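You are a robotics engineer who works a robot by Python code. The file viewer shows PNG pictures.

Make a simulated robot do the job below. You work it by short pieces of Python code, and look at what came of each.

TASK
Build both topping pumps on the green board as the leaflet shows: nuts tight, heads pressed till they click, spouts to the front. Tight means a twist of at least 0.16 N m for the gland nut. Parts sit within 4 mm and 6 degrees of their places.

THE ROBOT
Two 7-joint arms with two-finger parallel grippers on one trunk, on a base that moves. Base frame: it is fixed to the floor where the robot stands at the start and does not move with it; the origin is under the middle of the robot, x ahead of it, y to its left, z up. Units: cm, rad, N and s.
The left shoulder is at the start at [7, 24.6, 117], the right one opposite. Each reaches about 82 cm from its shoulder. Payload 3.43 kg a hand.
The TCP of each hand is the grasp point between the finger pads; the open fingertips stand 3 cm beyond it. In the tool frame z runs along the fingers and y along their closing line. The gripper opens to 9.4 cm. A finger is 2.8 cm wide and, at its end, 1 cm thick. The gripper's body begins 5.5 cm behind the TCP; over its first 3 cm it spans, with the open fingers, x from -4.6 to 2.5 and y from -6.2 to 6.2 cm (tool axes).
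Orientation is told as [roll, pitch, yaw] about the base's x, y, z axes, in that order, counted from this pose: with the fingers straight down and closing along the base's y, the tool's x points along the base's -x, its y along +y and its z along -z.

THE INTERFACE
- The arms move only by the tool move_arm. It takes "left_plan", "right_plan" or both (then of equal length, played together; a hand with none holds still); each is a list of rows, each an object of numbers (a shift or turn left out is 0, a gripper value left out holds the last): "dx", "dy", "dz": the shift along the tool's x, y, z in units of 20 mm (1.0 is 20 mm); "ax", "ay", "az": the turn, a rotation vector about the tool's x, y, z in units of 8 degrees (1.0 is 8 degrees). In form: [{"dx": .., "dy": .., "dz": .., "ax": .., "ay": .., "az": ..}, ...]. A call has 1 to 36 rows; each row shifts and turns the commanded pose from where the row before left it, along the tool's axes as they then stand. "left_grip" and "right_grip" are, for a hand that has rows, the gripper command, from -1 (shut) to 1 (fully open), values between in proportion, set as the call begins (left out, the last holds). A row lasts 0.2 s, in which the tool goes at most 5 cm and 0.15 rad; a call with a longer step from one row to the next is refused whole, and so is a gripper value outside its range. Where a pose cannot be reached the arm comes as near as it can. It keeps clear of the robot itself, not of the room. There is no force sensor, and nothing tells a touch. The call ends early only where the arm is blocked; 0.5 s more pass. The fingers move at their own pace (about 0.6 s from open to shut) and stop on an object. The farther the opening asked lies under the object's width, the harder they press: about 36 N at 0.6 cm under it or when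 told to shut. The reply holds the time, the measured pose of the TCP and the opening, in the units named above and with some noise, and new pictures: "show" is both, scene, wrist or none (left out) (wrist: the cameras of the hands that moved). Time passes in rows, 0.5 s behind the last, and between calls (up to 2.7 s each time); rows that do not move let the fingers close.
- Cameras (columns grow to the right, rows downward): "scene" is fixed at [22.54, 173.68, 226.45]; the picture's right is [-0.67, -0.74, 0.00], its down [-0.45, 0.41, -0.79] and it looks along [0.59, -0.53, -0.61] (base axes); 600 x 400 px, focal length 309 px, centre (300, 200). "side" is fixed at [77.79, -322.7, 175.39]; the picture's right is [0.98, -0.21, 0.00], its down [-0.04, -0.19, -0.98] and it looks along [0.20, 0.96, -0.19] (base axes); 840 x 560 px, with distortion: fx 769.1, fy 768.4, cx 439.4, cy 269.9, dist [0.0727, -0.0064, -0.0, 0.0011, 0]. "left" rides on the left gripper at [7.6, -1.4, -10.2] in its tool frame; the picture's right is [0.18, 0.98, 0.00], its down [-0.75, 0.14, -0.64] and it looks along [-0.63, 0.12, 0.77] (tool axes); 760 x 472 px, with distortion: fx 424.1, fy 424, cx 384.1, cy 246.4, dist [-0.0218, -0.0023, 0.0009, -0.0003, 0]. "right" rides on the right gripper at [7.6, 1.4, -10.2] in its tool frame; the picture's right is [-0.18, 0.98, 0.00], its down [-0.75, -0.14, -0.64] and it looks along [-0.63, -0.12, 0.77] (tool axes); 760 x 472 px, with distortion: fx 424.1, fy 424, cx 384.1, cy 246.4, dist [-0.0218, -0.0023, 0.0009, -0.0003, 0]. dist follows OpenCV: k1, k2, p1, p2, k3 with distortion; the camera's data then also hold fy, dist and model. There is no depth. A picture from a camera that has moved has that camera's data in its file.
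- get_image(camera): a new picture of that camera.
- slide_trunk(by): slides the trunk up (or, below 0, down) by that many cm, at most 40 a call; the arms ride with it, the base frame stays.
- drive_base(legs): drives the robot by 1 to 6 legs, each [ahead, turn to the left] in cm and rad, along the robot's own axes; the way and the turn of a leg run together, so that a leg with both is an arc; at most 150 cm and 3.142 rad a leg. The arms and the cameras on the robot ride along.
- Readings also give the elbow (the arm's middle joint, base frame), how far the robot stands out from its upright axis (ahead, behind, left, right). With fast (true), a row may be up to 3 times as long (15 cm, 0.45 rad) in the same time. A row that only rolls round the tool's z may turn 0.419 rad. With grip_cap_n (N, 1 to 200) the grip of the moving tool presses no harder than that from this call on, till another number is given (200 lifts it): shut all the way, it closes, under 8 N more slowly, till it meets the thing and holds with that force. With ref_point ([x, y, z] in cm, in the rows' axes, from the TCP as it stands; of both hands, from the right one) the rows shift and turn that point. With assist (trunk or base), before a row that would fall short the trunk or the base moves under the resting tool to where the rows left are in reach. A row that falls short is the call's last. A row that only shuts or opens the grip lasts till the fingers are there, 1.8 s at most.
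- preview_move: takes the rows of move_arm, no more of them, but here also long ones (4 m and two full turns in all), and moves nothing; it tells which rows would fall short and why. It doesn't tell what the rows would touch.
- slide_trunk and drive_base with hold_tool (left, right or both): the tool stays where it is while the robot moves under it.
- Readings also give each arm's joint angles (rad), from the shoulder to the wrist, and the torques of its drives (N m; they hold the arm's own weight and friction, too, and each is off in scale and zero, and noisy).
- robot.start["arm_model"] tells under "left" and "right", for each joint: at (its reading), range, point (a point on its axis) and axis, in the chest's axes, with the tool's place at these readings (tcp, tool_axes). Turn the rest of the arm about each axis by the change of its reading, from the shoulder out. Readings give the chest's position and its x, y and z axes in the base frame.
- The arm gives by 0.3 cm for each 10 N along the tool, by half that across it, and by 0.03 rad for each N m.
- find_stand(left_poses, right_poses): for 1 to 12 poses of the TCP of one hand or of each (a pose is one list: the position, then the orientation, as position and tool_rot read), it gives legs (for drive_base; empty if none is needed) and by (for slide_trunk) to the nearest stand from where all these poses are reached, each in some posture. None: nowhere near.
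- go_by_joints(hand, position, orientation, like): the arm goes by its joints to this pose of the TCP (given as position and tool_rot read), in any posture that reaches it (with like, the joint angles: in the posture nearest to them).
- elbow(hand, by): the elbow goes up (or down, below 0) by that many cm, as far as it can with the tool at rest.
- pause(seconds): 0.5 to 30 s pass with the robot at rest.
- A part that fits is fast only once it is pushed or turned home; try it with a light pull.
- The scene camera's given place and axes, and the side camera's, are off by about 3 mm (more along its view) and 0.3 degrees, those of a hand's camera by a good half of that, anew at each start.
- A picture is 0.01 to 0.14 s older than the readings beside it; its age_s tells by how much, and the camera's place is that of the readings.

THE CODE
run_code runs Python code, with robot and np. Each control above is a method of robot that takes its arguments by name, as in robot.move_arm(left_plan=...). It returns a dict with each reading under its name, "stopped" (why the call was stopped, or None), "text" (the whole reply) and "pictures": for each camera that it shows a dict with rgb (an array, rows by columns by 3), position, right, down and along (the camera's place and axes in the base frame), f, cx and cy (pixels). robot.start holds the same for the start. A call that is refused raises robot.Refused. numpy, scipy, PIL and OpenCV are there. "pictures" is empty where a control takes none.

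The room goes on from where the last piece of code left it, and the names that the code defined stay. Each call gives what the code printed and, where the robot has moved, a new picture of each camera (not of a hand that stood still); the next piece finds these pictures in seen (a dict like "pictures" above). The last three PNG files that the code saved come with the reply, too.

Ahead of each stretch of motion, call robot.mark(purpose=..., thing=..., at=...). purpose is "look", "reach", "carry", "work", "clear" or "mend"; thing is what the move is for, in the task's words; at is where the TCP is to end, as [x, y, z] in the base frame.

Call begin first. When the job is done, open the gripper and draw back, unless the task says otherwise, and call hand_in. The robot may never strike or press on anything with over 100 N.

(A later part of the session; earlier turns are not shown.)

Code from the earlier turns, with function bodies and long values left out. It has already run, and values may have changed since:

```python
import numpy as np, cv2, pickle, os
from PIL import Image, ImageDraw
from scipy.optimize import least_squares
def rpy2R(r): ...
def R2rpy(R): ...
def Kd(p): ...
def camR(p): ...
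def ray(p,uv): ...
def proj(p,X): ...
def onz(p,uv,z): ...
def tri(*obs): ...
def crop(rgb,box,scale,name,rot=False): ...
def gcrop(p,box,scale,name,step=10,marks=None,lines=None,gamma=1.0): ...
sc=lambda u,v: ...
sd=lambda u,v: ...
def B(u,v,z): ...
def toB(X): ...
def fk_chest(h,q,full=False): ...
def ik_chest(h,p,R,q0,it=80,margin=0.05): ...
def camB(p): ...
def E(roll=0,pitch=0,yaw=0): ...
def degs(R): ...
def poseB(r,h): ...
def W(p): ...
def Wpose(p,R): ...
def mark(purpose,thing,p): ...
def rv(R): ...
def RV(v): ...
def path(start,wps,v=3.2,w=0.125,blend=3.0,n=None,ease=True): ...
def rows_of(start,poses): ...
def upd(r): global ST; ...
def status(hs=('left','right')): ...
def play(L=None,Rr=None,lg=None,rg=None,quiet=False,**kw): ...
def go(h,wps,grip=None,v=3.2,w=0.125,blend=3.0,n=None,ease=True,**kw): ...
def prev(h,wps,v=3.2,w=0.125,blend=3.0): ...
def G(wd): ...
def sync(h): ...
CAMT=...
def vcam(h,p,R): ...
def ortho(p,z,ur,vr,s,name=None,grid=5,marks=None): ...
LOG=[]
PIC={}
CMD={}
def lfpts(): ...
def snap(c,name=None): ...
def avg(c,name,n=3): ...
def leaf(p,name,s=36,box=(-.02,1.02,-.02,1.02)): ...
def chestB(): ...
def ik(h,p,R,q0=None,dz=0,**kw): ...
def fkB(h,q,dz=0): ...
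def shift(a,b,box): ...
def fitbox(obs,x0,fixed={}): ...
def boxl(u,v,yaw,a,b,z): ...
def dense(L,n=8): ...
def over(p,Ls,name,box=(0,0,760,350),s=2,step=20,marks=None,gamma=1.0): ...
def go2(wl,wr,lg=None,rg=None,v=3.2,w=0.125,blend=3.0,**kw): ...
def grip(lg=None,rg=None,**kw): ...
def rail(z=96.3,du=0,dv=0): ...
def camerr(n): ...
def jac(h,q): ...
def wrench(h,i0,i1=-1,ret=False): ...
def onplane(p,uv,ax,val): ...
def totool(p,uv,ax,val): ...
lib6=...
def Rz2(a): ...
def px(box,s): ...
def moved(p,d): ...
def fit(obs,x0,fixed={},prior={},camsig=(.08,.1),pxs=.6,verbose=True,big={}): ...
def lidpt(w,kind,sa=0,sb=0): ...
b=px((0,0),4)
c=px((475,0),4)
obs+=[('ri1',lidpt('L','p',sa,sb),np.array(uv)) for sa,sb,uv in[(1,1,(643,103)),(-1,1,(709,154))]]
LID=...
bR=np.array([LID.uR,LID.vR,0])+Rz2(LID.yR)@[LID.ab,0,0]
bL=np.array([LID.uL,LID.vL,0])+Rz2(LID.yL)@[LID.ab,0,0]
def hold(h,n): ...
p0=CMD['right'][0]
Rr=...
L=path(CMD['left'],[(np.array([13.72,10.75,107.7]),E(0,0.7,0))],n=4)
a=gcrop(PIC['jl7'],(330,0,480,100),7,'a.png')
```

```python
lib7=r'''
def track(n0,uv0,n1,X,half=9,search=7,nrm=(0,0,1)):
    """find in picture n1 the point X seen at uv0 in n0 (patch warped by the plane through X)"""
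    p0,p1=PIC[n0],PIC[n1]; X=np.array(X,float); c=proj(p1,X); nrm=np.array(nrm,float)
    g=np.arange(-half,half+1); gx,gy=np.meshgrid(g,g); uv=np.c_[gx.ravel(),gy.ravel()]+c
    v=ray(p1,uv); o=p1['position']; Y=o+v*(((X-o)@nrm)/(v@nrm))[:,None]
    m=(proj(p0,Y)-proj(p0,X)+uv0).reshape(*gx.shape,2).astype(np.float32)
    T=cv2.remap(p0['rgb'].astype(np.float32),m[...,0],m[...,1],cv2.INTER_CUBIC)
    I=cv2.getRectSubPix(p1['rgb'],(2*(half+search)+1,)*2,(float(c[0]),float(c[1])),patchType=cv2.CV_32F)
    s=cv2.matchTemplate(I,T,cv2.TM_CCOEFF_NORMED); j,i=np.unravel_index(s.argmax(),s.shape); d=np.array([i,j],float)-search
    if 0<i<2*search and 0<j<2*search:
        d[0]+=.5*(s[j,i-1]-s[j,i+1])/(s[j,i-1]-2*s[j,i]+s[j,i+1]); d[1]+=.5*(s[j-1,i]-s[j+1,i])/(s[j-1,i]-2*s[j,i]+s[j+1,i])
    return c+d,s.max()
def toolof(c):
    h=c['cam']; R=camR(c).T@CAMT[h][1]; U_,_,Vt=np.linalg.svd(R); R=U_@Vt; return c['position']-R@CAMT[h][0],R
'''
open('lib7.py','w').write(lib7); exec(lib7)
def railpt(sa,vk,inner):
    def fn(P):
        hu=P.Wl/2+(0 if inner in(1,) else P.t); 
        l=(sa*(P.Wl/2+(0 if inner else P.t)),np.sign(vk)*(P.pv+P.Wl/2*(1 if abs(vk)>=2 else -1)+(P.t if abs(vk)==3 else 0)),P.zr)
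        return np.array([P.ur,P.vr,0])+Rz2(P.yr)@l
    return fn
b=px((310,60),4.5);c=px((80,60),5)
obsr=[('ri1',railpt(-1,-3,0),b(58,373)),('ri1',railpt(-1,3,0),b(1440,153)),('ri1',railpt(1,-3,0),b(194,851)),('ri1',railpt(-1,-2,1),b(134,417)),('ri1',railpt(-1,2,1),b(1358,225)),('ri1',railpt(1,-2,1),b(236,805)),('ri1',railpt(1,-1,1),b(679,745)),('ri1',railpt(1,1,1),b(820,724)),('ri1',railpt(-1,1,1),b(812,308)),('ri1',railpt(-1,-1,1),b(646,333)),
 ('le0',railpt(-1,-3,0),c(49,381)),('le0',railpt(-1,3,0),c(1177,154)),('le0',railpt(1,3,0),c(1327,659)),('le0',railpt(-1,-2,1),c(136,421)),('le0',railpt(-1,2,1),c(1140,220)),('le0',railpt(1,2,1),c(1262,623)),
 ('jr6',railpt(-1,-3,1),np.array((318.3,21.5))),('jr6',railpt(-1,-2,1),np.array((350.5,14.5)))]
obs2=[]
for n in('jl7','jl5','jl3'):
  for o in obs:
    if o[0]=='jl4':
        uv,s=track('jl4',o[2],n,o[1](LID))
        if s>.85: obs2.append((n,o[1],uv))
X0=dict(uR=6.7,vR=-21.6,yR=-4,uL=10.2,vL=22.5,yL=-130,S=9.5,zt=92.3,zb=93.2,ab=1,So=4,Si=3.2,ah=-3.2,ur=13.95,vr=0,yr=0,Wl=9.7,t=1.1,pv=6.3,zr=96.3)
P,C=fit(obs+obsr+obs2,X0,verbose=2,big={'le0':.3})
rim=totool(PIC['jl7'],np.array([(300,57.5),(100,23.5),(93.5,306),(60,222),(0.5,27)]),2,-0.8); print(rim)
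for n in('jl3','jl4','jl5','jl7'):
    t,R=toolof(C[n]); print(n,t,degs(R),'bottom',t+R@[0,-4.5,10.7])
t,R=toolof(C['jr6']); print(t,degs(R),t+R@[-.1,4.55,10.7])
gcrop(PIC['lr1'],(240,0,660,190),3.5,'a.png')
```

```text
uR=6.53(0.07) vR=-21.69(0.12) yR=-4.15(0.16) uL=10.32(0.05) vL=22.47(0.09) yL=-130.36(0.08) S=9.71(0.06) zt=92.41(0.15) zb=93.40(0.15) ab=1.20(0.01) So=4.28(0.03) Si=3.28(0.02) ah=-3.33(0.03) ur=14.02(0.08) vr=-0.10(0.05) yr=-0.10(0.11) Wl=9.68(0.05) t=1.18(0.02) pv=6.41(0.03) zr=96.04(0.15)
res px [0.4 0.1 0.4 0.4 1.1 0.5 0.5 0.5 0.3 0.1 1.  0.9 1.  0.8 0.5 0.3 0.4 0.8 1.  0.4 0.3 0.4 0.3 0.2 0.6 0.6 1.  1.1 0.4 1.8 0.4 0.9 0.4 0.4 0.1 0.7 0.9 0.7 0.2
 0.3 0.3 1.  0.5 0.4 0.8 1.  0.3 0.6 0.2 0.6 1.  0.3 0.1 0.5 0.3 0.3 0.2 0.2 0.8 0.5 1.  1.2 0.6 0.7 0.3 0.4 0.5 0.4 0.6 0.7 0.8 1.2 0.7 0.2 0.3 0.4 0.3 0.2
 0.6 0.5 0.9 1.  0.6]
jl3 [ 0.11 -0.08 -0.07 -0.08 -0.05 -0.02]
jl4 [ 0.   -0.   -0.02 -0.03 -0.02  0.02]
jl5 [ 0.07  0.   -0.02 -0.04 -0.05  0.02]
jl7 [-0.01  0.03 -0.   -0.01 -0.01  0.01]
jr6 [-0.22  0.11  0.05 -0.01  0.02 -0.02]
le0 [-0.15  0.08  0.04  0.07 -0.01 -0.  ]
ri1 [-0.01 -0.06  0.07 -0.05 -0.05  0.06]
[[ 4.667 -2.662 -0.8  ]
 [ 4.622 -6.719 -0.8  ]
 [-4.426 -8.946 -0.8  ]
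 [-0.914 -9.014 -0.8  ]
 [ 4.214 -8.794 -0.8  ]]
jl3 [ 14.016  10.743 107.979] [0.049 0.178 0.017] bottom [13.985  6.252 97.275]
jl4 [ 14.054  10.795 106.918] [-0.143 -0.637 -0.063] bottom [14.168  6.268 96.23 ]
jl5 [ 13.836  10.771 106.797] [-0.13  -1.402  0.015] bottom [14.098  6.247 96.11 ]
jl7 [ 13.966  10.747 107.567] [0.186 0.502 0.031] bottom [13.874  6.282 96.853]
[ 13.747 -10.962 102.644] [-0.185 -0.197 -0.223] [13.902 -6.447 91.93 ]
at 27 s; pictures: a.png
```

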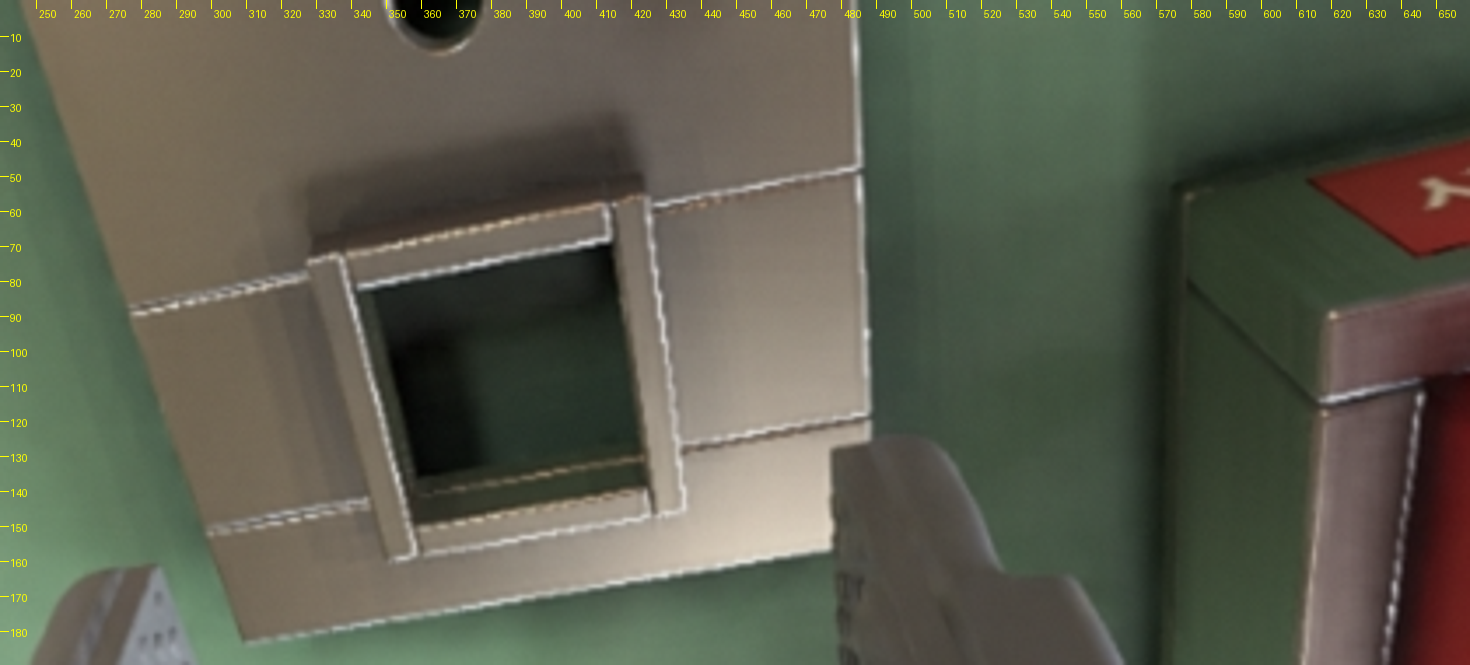

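```python
a=px((240,0),3.5)
o3=[('lr1',lidpt('R',k,sa,sb),a(x,y)) for k,sa,sb,x,y in[('o',-1,-1,307,257),('o',-1,1,650,194),('o',1,1,687,514),('o',1,-1,390,565),('p',1,-1,243,644),('i',-1,-1,353,289),('i',-1,1,614,242),('i',1,1,649,486)]]
o3+=[('lr1',railpt(-1,-3,0),a(1329,314)),('lr1',railpt(-1,-3,1),a(1318,408)),('lr1',railpt(-1,-2,1),a(1428,383))]
OBS=obs+obsr+obs2+o3
P,C=fit(OBS,X0,verbose=1,big={'le0':.3},prior={'zr':(96.2,.1)})
bR=lidpt('R','o')(P); t,R=toolof(C['lr1']); print(bR,t,degs(R),CMD['right'][0],(bR-t)@R)
```

```text
uR=6.53(0.05) vR=-21.57(0.06) yR=-4.16(0.13) uL=10.30(0.05) vL=22.39(0.07) yL=-130.36(0.08) S=9.66(0.04) zt=92.56(0.09) zb=93.56(0.09) ab=1.20(0.01) So=4.26(0.02) Si=3.27(0.02) ah=-3.31(0.03) ur=14.01(0.06) vr=-0.09(0.04) yr=-0.07(0.10) Wl=9.66(0.04) t=1.16(0.02) pv=6.39(0.02) zr=96.13(0.07)
res px [0.3 0.1 0.3 0.3 1.1 0.4 0.4 0.5 0.2 0.2 0.9 0.9 1.  0.7 0.5 0.2 0.5 0.9 1.  0.4 0.3 0.4 0.3 0.2 0.6 0.7 0.9 1.2 0.5 1.8 0.4 0.8 0.3 0.6 0.2 0.5 0.9 0.7 0.4
 0.4 0.3 1.1 0.5 0.3 0.9 1.1 0.3 0.6 0.2 0.5 1.  0.4 0.2 0.5 0.3 0.3 0.2 0.2 0.8 0.6 0.9 1.3 0.6 0.7 0.3 0.4 0.5 0.4 0.6 0.7 0.8 1.3 0.7 0.2 0.4 0.4 0.3 0.2
 0.6 0.6 0.9 1.1 0.6 0.5 0.2 0.4 1.3 0.3 0.9 0.2 0.4 1.3 0.6 0.6]
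[  7.72  -21.66   93.555] [  7.795 -21.651 102.123] [-0.191  0.062 -3.979] [  7.845 -21.869 102.   ] [0.065 0.015 8.567]
at 27 s; pictures: none, as the robot has not moved
```

```python
mark("carry","chocolate jar",[13.72,10.75,102.4])
i0=len(LOG)-1
L=path(CMD['left'],[(np.array([13.72,10.75,106.2]),E(0,0.7,0))],n=6)
Rr=path(CMD['right'],[(np.array([7.79,-21.86,95.65]),E(0,0,-4.2))],n=6)
play(L,Rr); wrench('left',i0); wrench('right',i0)
```

```text
left p [ 13.78  10.87 106.89] rpy [ 0.  -0.6  0. ] w 0.7 err [0.06 0.12 0.69] [ 0.  -1.3  0. ] 
   q [2.745, -0.168, 0.305, 1.742, 0.34, -1.129, 0.621] tq [7.64, 2.21, 0.31, -4.09, 0.23, 0.01, -0.03]
right p [  7.86 -21.93  95.62] rpy [-0.1  0.1 -4.1] w 6.48 err [ 0.07 -0.07 -0.03] [-0.1  0.1  0.1] 
   q [2.627, 0.407, 0.229, 2.142, -0.567, -0.808, 0.949] tq [8.57, -0.98, 3.31, -4.75, 0.05, -0.03, -0.01]
left dtq [-6.6  -2.11 -0.02  3.42  0.24 -0.06  0.  ] F [-3.2  0.5 14.2] M [ 0.11 -0.79 -0.  ]
right dtq [ 0.8   0.27  0.12  0.67  0.09 -0.11  0.  ] F [ 3.   0.7 -2.7] M [-0.15  0.33 -0.  ]
at 30 s; pictures: scene, right, left, side
```

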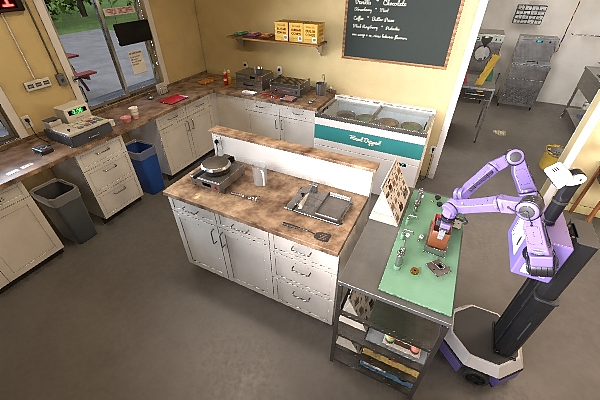

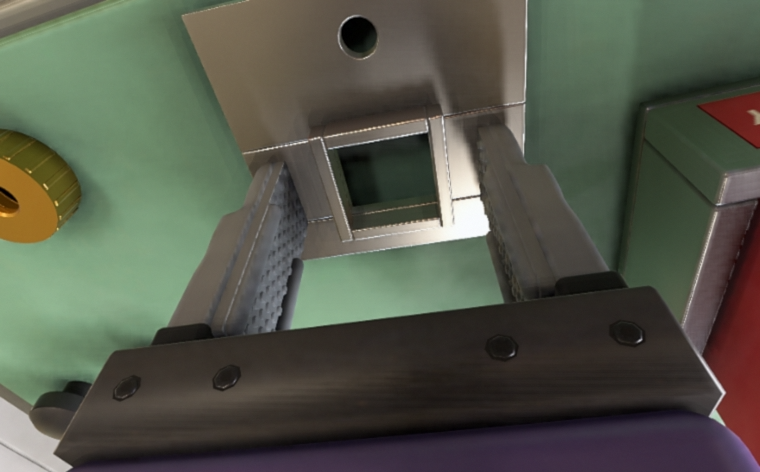

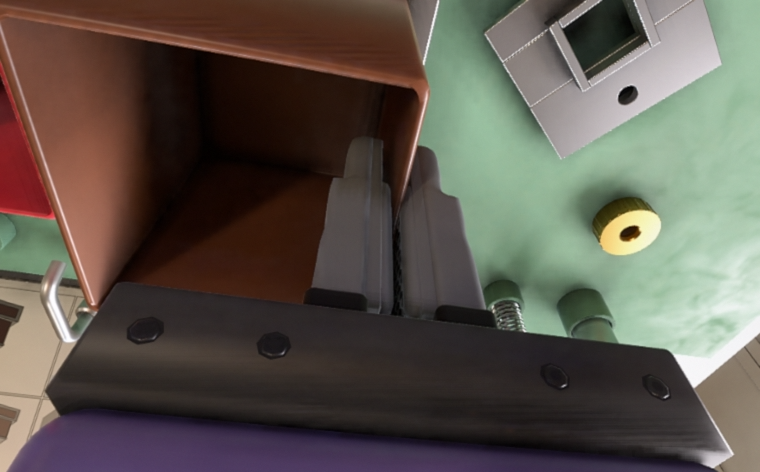

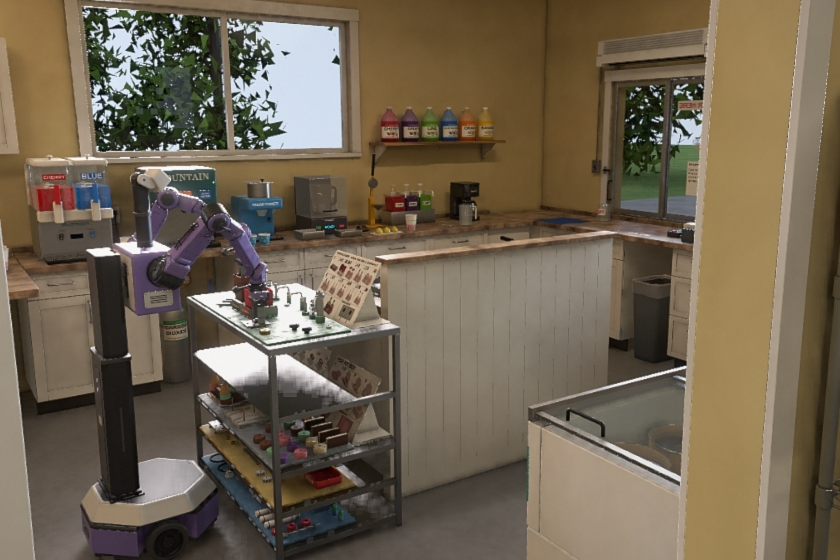

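```python
snap('left','jl8');snap('right','lr2')
o4=[]
for o in obs:
    if o[0]=='jl4':
        uv,s=track('jl4',o[2],'jl8',o[1](P))
        if s>.85: o4.append(('jl8',o[1],uv))
OBS+=o4
P,C=fit(OBS,X0,verbose=0,big={'le0':.3},prior={'zr':(96.2,.1)})
t,R=toolof(C['jl8']); print(t,degs(R),'bottom',t+R@[0,-4.5,10.7],onz(C['jl8'],np.array([(410,0),(436,0)]),P.zr))
def railL(P): return [np.array([railpt(sa,vk,i)(P) for sa,vk,i in L]) for L in([(-1,-3,0),(-1,3,0),(1,3,0),(1,-3,0),(-1,-3,0)],[(-1,1,1),(-1,2,1),(1,2,1),(1,1,1),(-1,1,1)],[(-1,-1,1),(-1,-2,1),(1,-2,1),(1,-1,1),(-1,-1,1)])]
def tb(c,cx,cy,a,z):
    t,R=toolof(c); return t+boxl(cx,cy,0,a,a,z)@R.T
ims=[]
for n in('jl2','jl8'):
    c=PIC[n]; ims.append(np.array(over(c,[tb(c,0,-4.5,9.3,-.8),tb(c,0,-4.5,8.7,10.3)],None,box=(0,0,480,330),s=1.6,gamma=.5)))
c=PIC['jr3']; ims2=[np.array(over(c,[tb(c,-.1,4.55,9.3,-.8),tb(c,-.1,4.55,8.7,10.3)],None,box=(280,0,760,330),s=1.6,gamma=.6)),np.array(over(C['jl8'],railL(P),None,box=(0,0,480,330),s=1.6,gamma=.5))]
Image.fromarray(np.vstack([np.hstack(ims),np.hstack(ims2)])).save('a.png')
gcrop(avg('side','sd1',4),(220,260,290,325),14,'b.png')
```

```text
[ 13.727  10.74  106.82 ] [ 0.002 -0.672 -0.005] bottom [13.852  6.241 96.12 ] [[ 9.47  11.08  96.139]
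 [ 9.259 12.187 96.139]]
at 30 s; pictures: a.png, b.png
```

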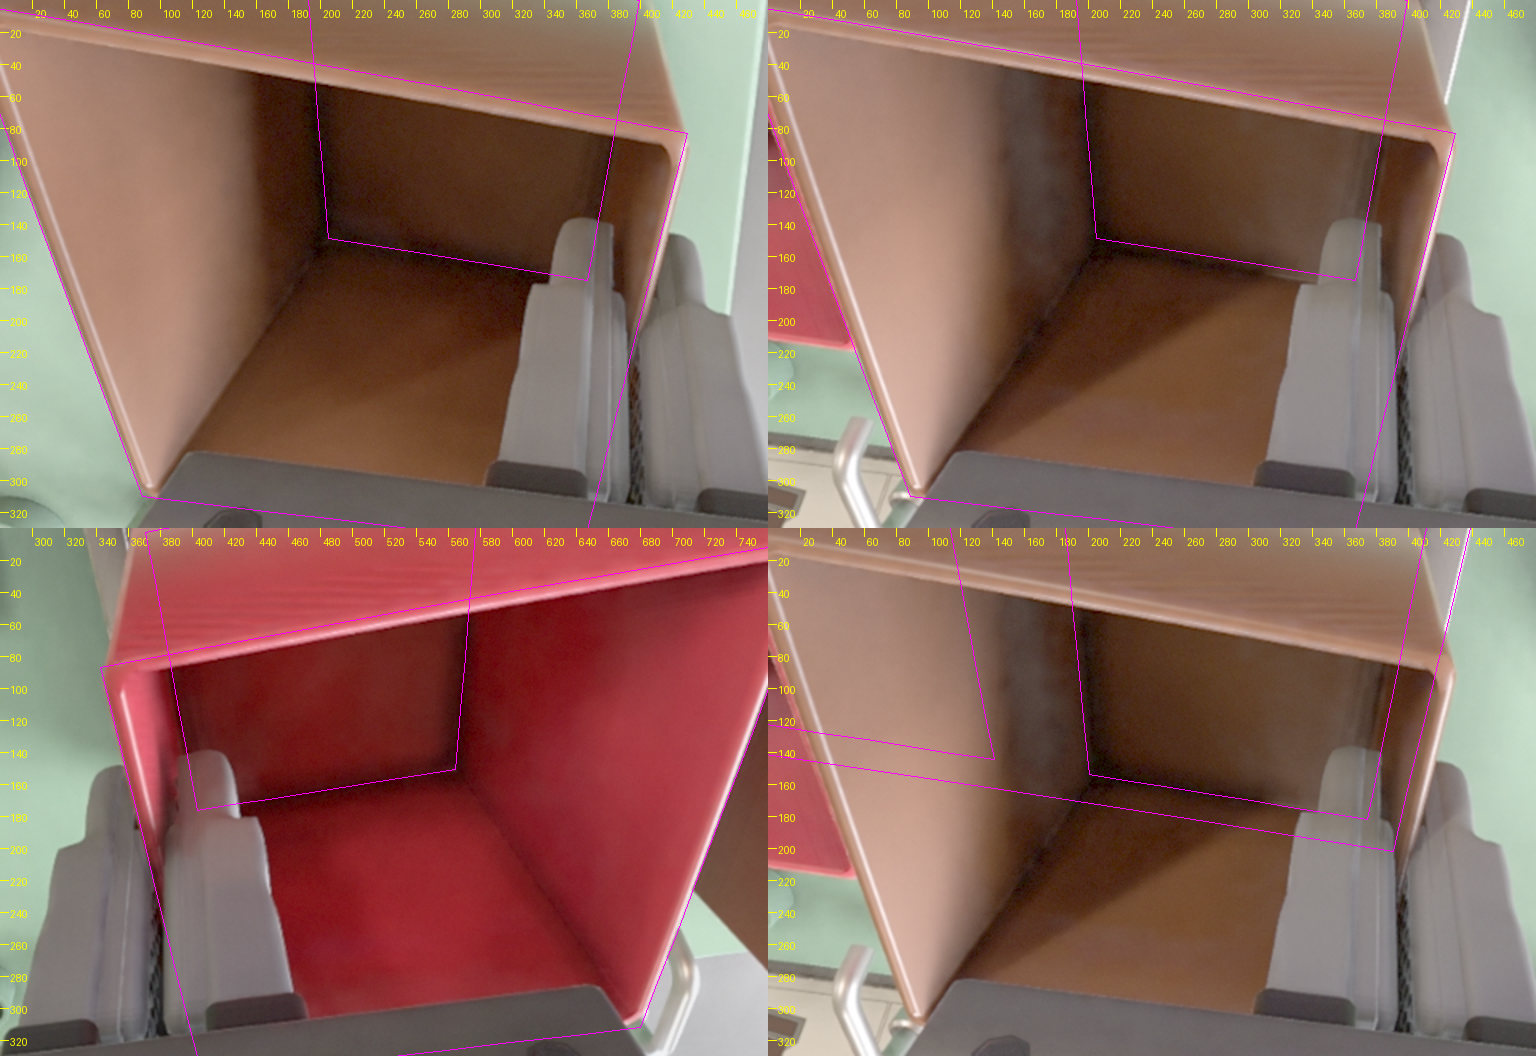

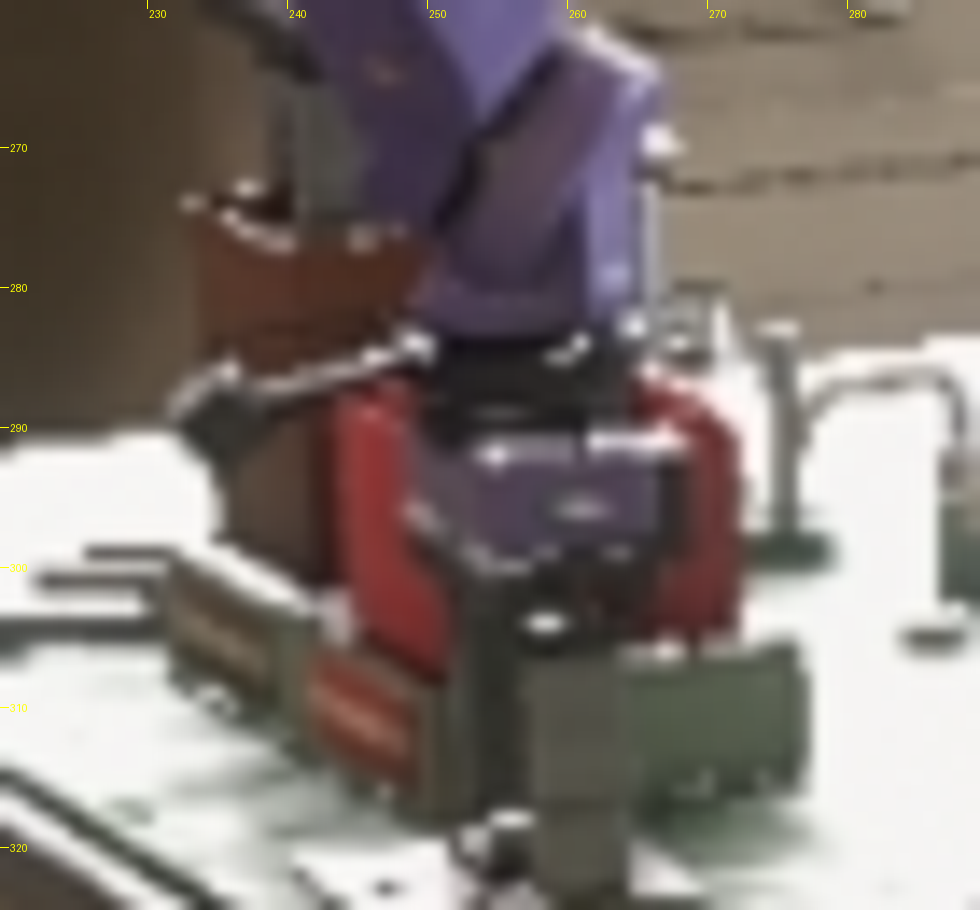

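```python
def jarpose(ub,zb,pitch):
    R=E(0,pitch,0); return np.array([ub,10.75,zb])-R@[0,0,10.7],R
mark("mend","chocolate jar",jarpose(13.15,96.25,4)[0])
L=path(CMD['left'],[jarpose(13.55,97.0,0.7),jarpose(13.15,97.2,4),jarpose(13.15,96.25,4)],v=.45,w=.03,blend=.3)
print(len(L))
play(L,hold('right',1),rg=-1); wrench('left',i0)
snap('left','jl9');snap('right','lr3')
gcrop(PIC['jl9'],(330,0,480,100),7,'a.png')
```

```text
10
left p [ 13.91  10.76 107.16] rpy [ 0.3  3.7 -0. ] w 0.7 err [0.01 0.01 0.24] [ 0.3 -0.3 -0.1] 
   q [2.702, -0.159, 0.302, 1.672, 0.377, -1.255, 0.66] tq [12.89, 3.95, 0.48, -6.76, -0.07, 0.11, -0.08]
right p [  7.84 -21.91  95.63] rpy [-0.2 -0.1 -4. ] w 4.23 err [ 0.05 -0.05 -0.02] [-0.2 -0.   0.2] 
   q [2.634, 0.403, 0.227, 2.147, -0.567, -0.805, 0.951] tq [8.53, -0.29, 3.21, -4.45, 0.13, -0.06, 0.02]
left dtq [-1.35 -0.37  0.15  0.75 -0.06  0.04 -0.05] F [-0.4  0.3  3.1] M [-0.07 -0.01  0.06]
at 32 s; pictures: scene, right, left, side, a.png
```

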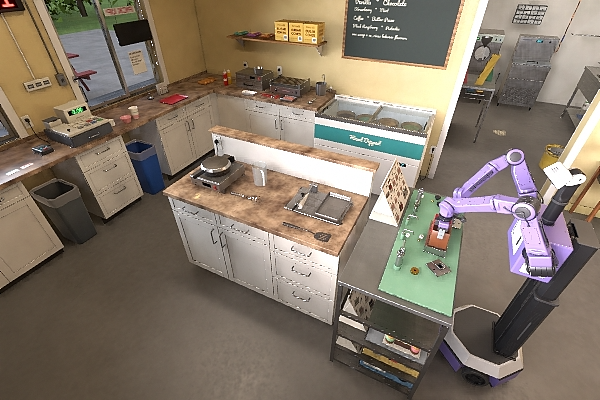

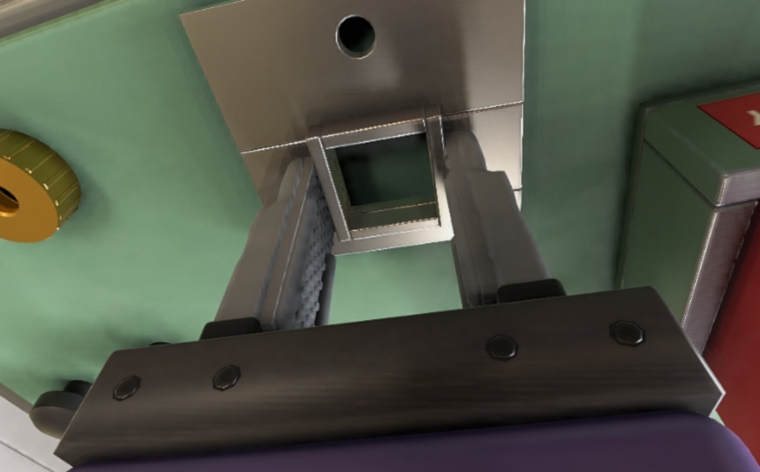

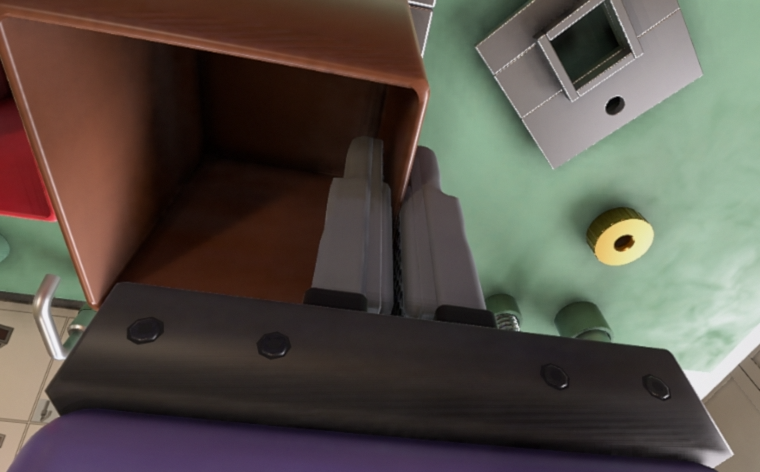

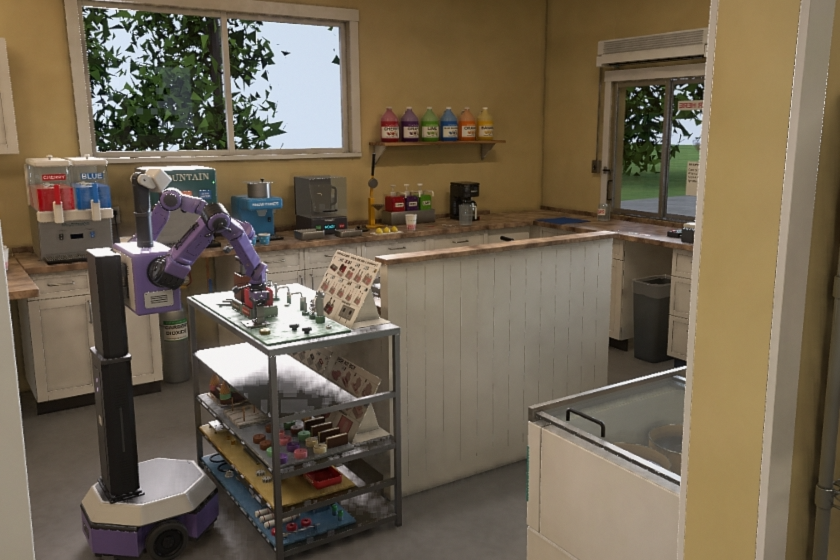

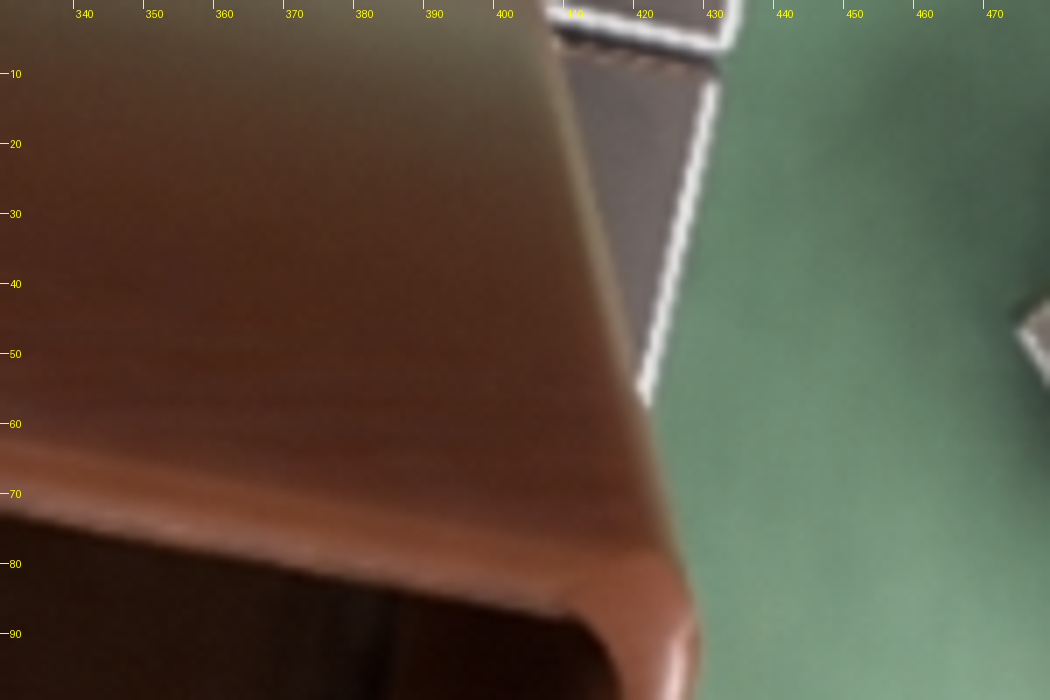

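```python
o4=[]
for o in obs:
    if o[0]=='jl4':
        uv,s=track('jl4',o[2],'jl9',o[1](P))
        if s>.85: o4.append(('jl9',o[1],uv))
OBS+=o4
P,C=fit(OBS,X0,verbose=0,big={'le0':.3},prior={'zr':(96.2,.1)})
t,R=toolof(C['jl9']); print(t,degs(R),'bottom',t+R@[0,-4.5,10.7],'seam',onz(C['jl9'],np.array([(432.5,8.5),(409,4.3),(422.5,57)]),P.zr),railpt(-1,3,1)(P))
print(fkB('left',ST['left_joint angles'])[0],fkB('left',LOG[-2]['left_joint angles'])[0])
a=np.array(gcrop(PIC['sd0'] if 'sd0' in PIC else PIC['si0'],(220,285,290,325),10,None));b=np.array(gcrop(snap('side'),(220,285,290,325),10,None))
Image.fromarray(np.hstack([a,b])).save('a.png')
print(shift(PIC['si0'],PIC['sd1'],(228,300,241,313)))
```

```text
[ 13.933  10.773 107.178] [ 0.303  3.577 -0.011] bottom [13.264  6.33  96.475] seam [[ 9.106 12.307 96.139]
 [ 9.137 11.223 96.139]
 [11.21  12.347 96.139]] [ 9.169 12.291 96.139]
[ 13.953  10.903 107.174] [ 13.835  10.876 106.748]
[ 0.16  -0.569]
at 32 s; pictures: a.png
```

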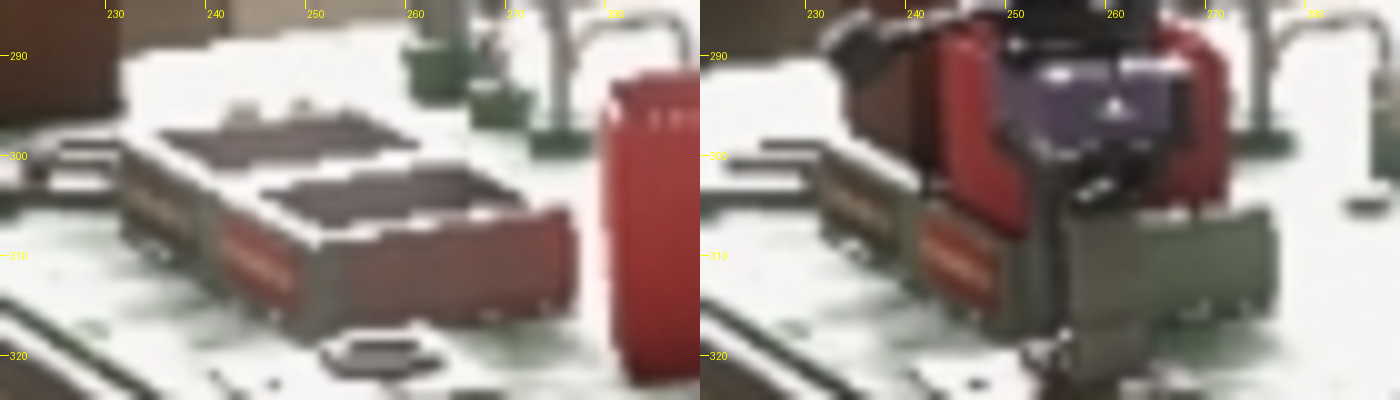

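```python
i1=len(LOG)-1
mark("mend","chocolate jar",jarpose(13.6,95.9,4)[0])
L=path(CMD['left'],[jarpose(13.15,95.9,4),jarpose(13.6,95.9,4)],v=.25,blend=.05,ease=False)
play(L); wrench('left',i1); print(fkB('left',ST['left_joint angles'])[0])
snap('left','jl10')
def loc(n,ref,obsl,P,verbose=0):
    o4=[]
    for o in obsl:
        if o[0]==ref:
            uv,s=track(ref,o[2],n,o[1](P))
            if s>.85: o4.append((n,(lambda X:(lambda P:X))(o[1](P)),uv))
    _,C=fit(o4,{},verbose=verbose,camsig=(.12,.1)); return C[n]
c=loc('jl10','jl4',obs,P); t,R=toolof(c); print(t,degs(R),'bottom',t+R@[0,-4.5,10.7])
```

```text
left p [ 14.25  10.71 107.06] rpy [0.3 3.6 0. ] w 0.7 err [-0.09 -0.04  0.49] [ 0.3 -0.4 -0. ] 
   q [2.69, -0.159, 0.298, 1.656, 0.377, -1.257, 0.658] tq [8.95, 2.22, 0.16, -4.77, -0.16, 0.35, 0.0]
left dtq [-3.94 -1.73 -0.32  1.99 -0.09  0.24  0.08] F [-2.3  0.4  9.4] M [-0.16 -0.2  -0.07]
[ 14.225  10.941 107.245]
[ 14.217  10.729 107.194] [ 0.175  3.385 -0.047] bottom [13.581  6.263 96.499]
at 34 s; pictures: scene, side
```

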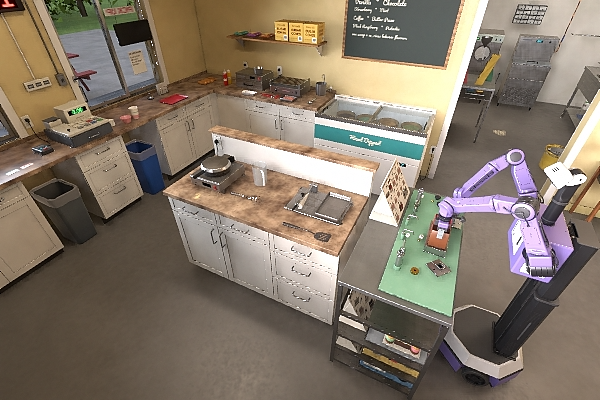

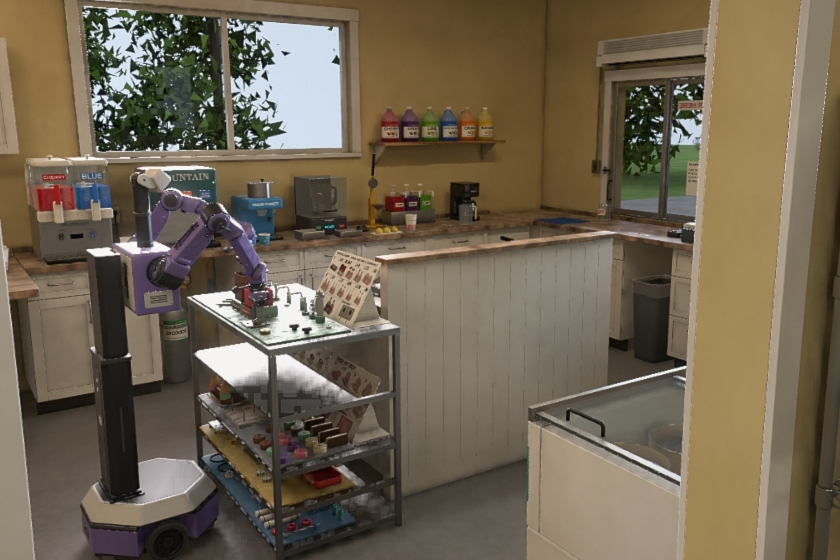

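```python
def jarpose(ub,zb,pitch,v=10.5):
    R=E(0,pitch,0); return np.array([ub,v,zb])-R@[0,0,10.7],R
mark("mend","chocolate jar",jarpose(13.7,95.9,4)[0])
L=[jarpose(13.62,95.95,4,10.65),jarpose(13.66,95.95,4,10.55),jarpose(13.7,95.9,4,10.5)]
play(L); wrench('left',i1); print(fkB('left',ST['left_joint angles'])[0])
snap('left','jl11');c=loc('jl11','jl4',obs,P); t,R=toolof(c); print(t,degs(R),'bottom',t+R@[0,-4.5,10.7])
```

```text
left p [ 14.54  10.61 106.5 ] rpy [ 0.3  4.4 -0.2] w 0.7 err [ 0.09  0.11 -0.07] [ 0.3  0.4 -0.2] 
   q [2.669, -0.164, 0.3, 1.641, 0.38, -1.267, 0.663] tq [15.82, 4.92, 0.45, -7.7, -0.12, 0.43, -0.03]
left dtq [ 2.93  0.97 -0.03 -0.94 -0.05  0.32  0.05] F [ 2.3 -0.7 -4.6] M [ 0.18  0.86 -0.06]
[ 14.568  10.548 106.515]
[ 14.593  10.51  106.538] [ 0.242  4.359 -0.119] bottom [13.769  6.057 95.85 ]
at 35 s; pictures: scene, left, side
```

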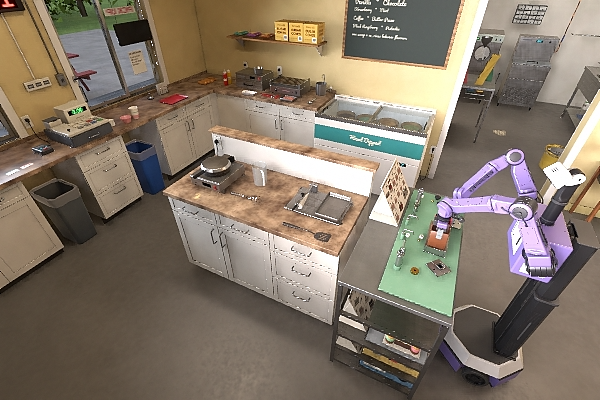

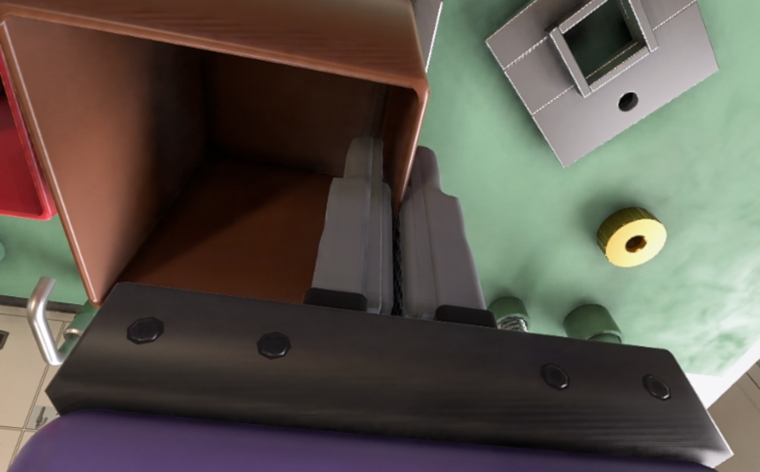

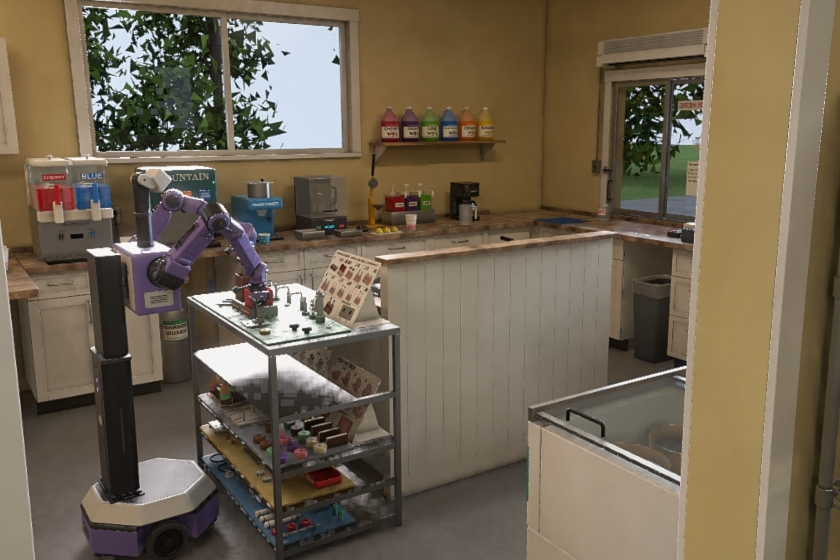

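```python
mark("carry","chocolate jar",jarpose(13.85,91.7,0)[0])
L=path(CMD['left'],[jarpose(13.85,95.7,0.5),jarpose(13.85,94.6,0),jarpose(13.85,91.7,0)],v=.8,w=.03,blend=.3)
play(L); wrench('left',i1)
snap('left','jl12')
```

```text
left p [ 13.93  10.68 102.58] rpy [-0.1  0.5 -0.1] w 0.7 err [0.08 0.18 0.18] [-0.1  0.5 -0.1] 
   q [2.641, -0.148, 0.325, 1.745, 0.243, -1.035, 0.639] tq [13.24, 3.67, 1.49, -7.04, 0.18, 0.92, -0.03]
left dtq [ 0.35 -0.28  1.01 -0.28  0.25  0.81  0.05] F [0.2 2.5 1.4] M [ 0.09  0.71 -0.05]
at 37 s; pictures: scene, left, side
```

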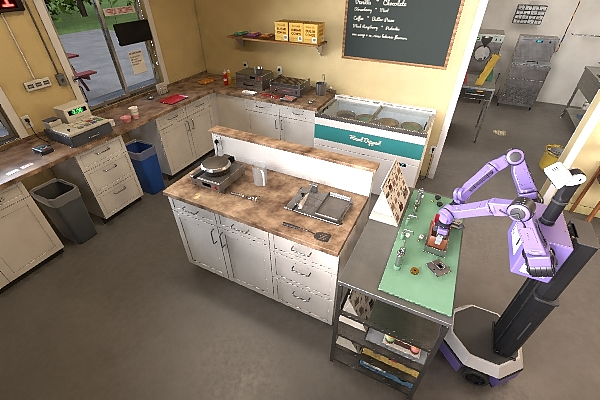

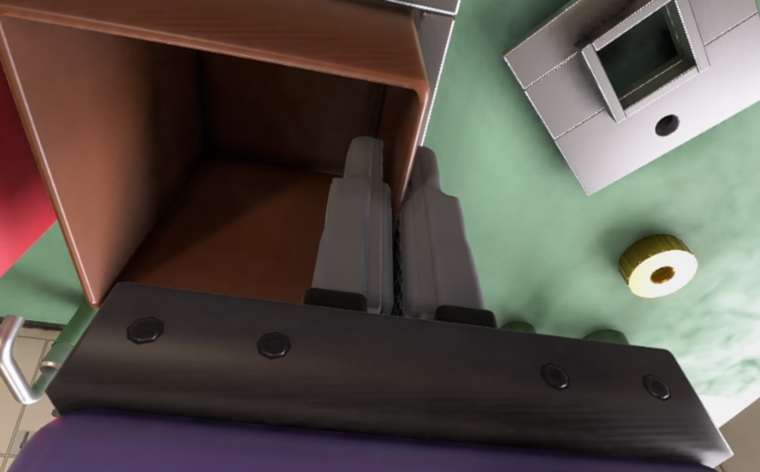

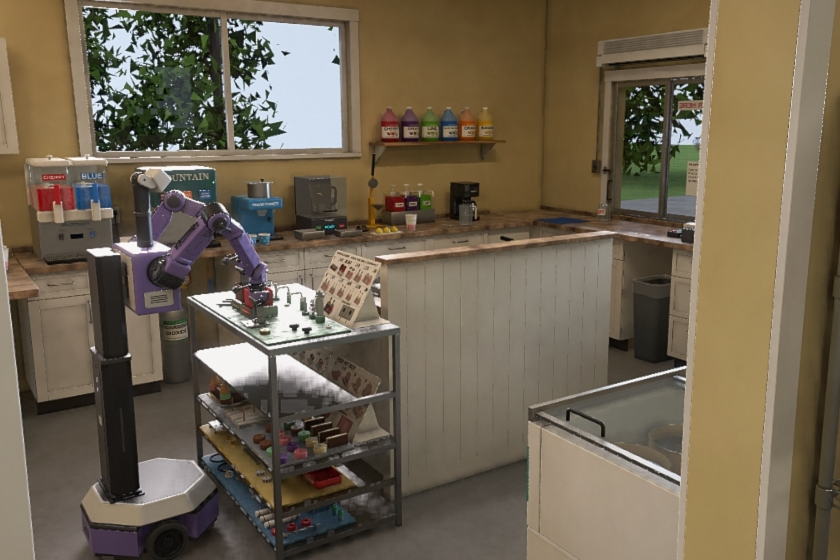

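```python
bL=lidpt('L','o')(P); print(bL,P.yL)
def go2d(L,Rr,**kw): return play(L,Rr,**kw)
p0=CMD['left'][0]; p1=CMD['right'][0]
L=hold('left',2)+path(CMD['left'],[(p0+[0,0,6.5],E()),(np.array([11,19,109.5]),E(0,0,-70)),(np.array([bL[0],bL[1],102.5]),E(0,0,P.yL))],blend=2.5,w=.14)
hr=np.array([15.12,-6.5,109.2])
Rr=hold('right',3)+path(CMD['right'],[(p1+[0,0,15],E(0,0,-4.2)),(hr+[0,0,1.5],E()),(hr,E())],blend=[4,1.5],v=2.6)
print(len(L),len(Rr))
print(robot.preview_move(left_plan=rows_of(CMD['left'],L))['text'])
mark("carry","lid of the strawberry jar",hr)
play(L,Rr,lg=G(6.5))
snap('left','ll1');snap('right','lr4')
```

```text
[ 9.49  21.471 93.567] -130.34442036430602
23 18
every row is in reach
left p [  9.69  21.51 102.45] rpy [  -0.1    0.1 -130.3] w 6.53 err [ 0.2   0.04 -0.05] [0.1 0.  0.1] 
   q [2.578, 0.632, 0.539, 2.04, -0.595, -1.246, -1.122] tq [13.05, -2.5, 6.31, -4.86, -0.22, 0.1, -0.09]
right p [ 15.02  -6.61 109.24] rpy [-0.3 -0.1 -0.2] w 4.23 err [-0.1  -0.11  0.04] [-0.3 -0.1 -0.2] 
   q [2.597, 0.112, 0.585, 1.644, -0.054, -1.316, 1.052] tq [11.04, 2.8, 3.02, -8.03, 0.03, -0.01, 0.01]
at 43 s; pictures: scene, right, left, side
```

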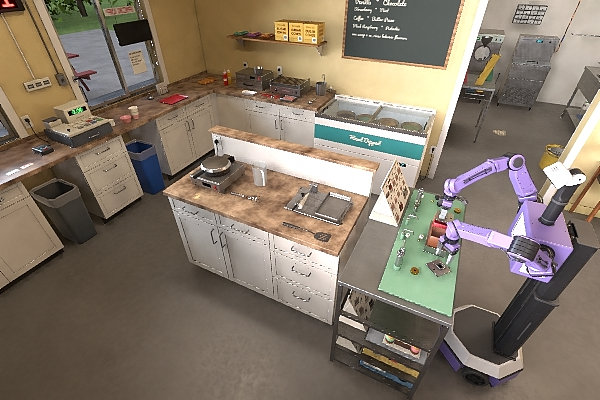

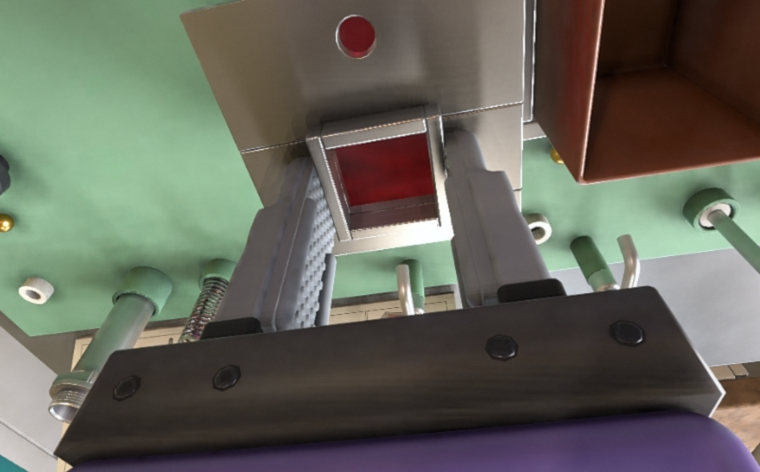

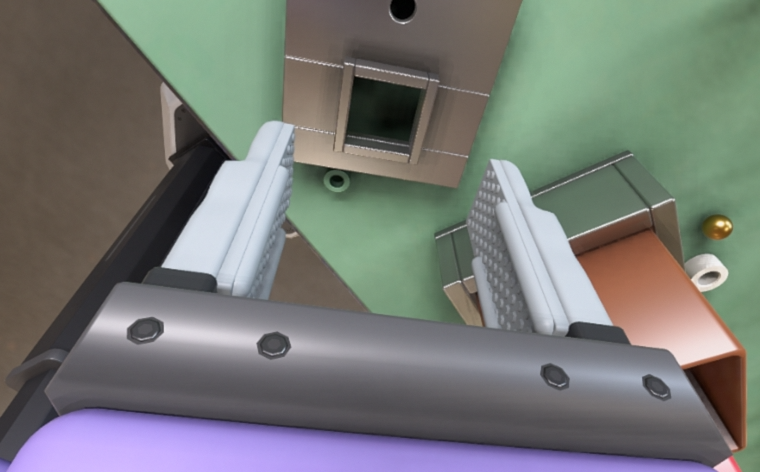

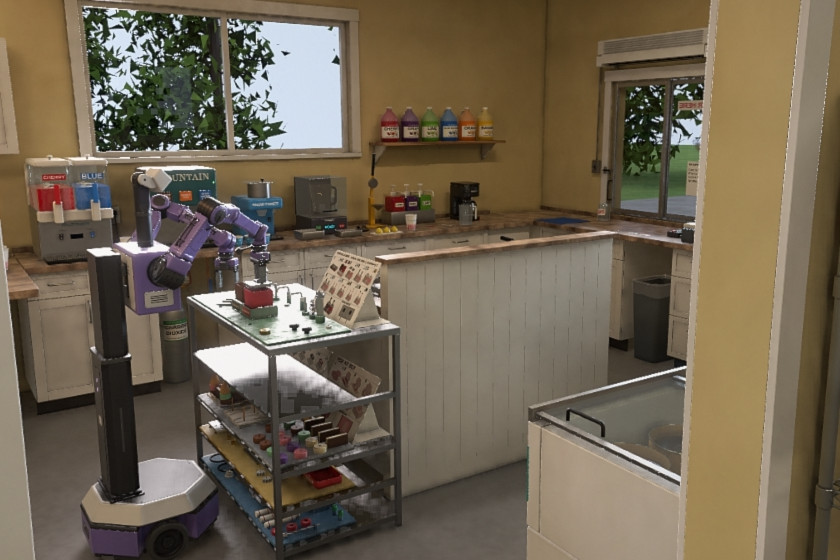

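```python
def lidL(u,v,y,zt,P=P):
    c=np.array([u,v,0]); b=c+Rz2(y)@[P.ab,0,0]; hh=c+Rz2(y)@[P.ah,0,zt]
    return [boxl(u,v,y,P.S,P.S,zt),boxl(b[0],b[1],y,P.So,P.So,zt+1),boxl(b[0],b[1],y,P.Si,P.Si,zt+1),circ(hh,.55)]
def circ(c,r,n=40): a=np.linspace(0,2*np.pi,n); return np.array(c)+r*np.c_[np.cos(a),np.sin(a),0*a]
t,R=toolof(PIC['lr4']); print(t,degs(R))
over(PIC['lr4'],railL(P)+[boxl(13.95,6.25,0,9.3,9.3,103.35)]+lidL(t[0]-1.25,t[1],0,t[2]-3.07),'a.png',box=(160,0,760,260),s=2.6,gamma=.8)
over(PIC['ll1'],railL(P)+[boxl(13.95,6.25,0,9.3,9.3,103.35)]+lidL(P.uL,P.vL,P.yL,P.zt),'b.png',box=(260,0,760,400),s=2.6)
```

```text
[ 15.025  -6.5   109.332] [-0.366 -0.1   -0.072]
at 43 s; pictures: a.png, b.png
```

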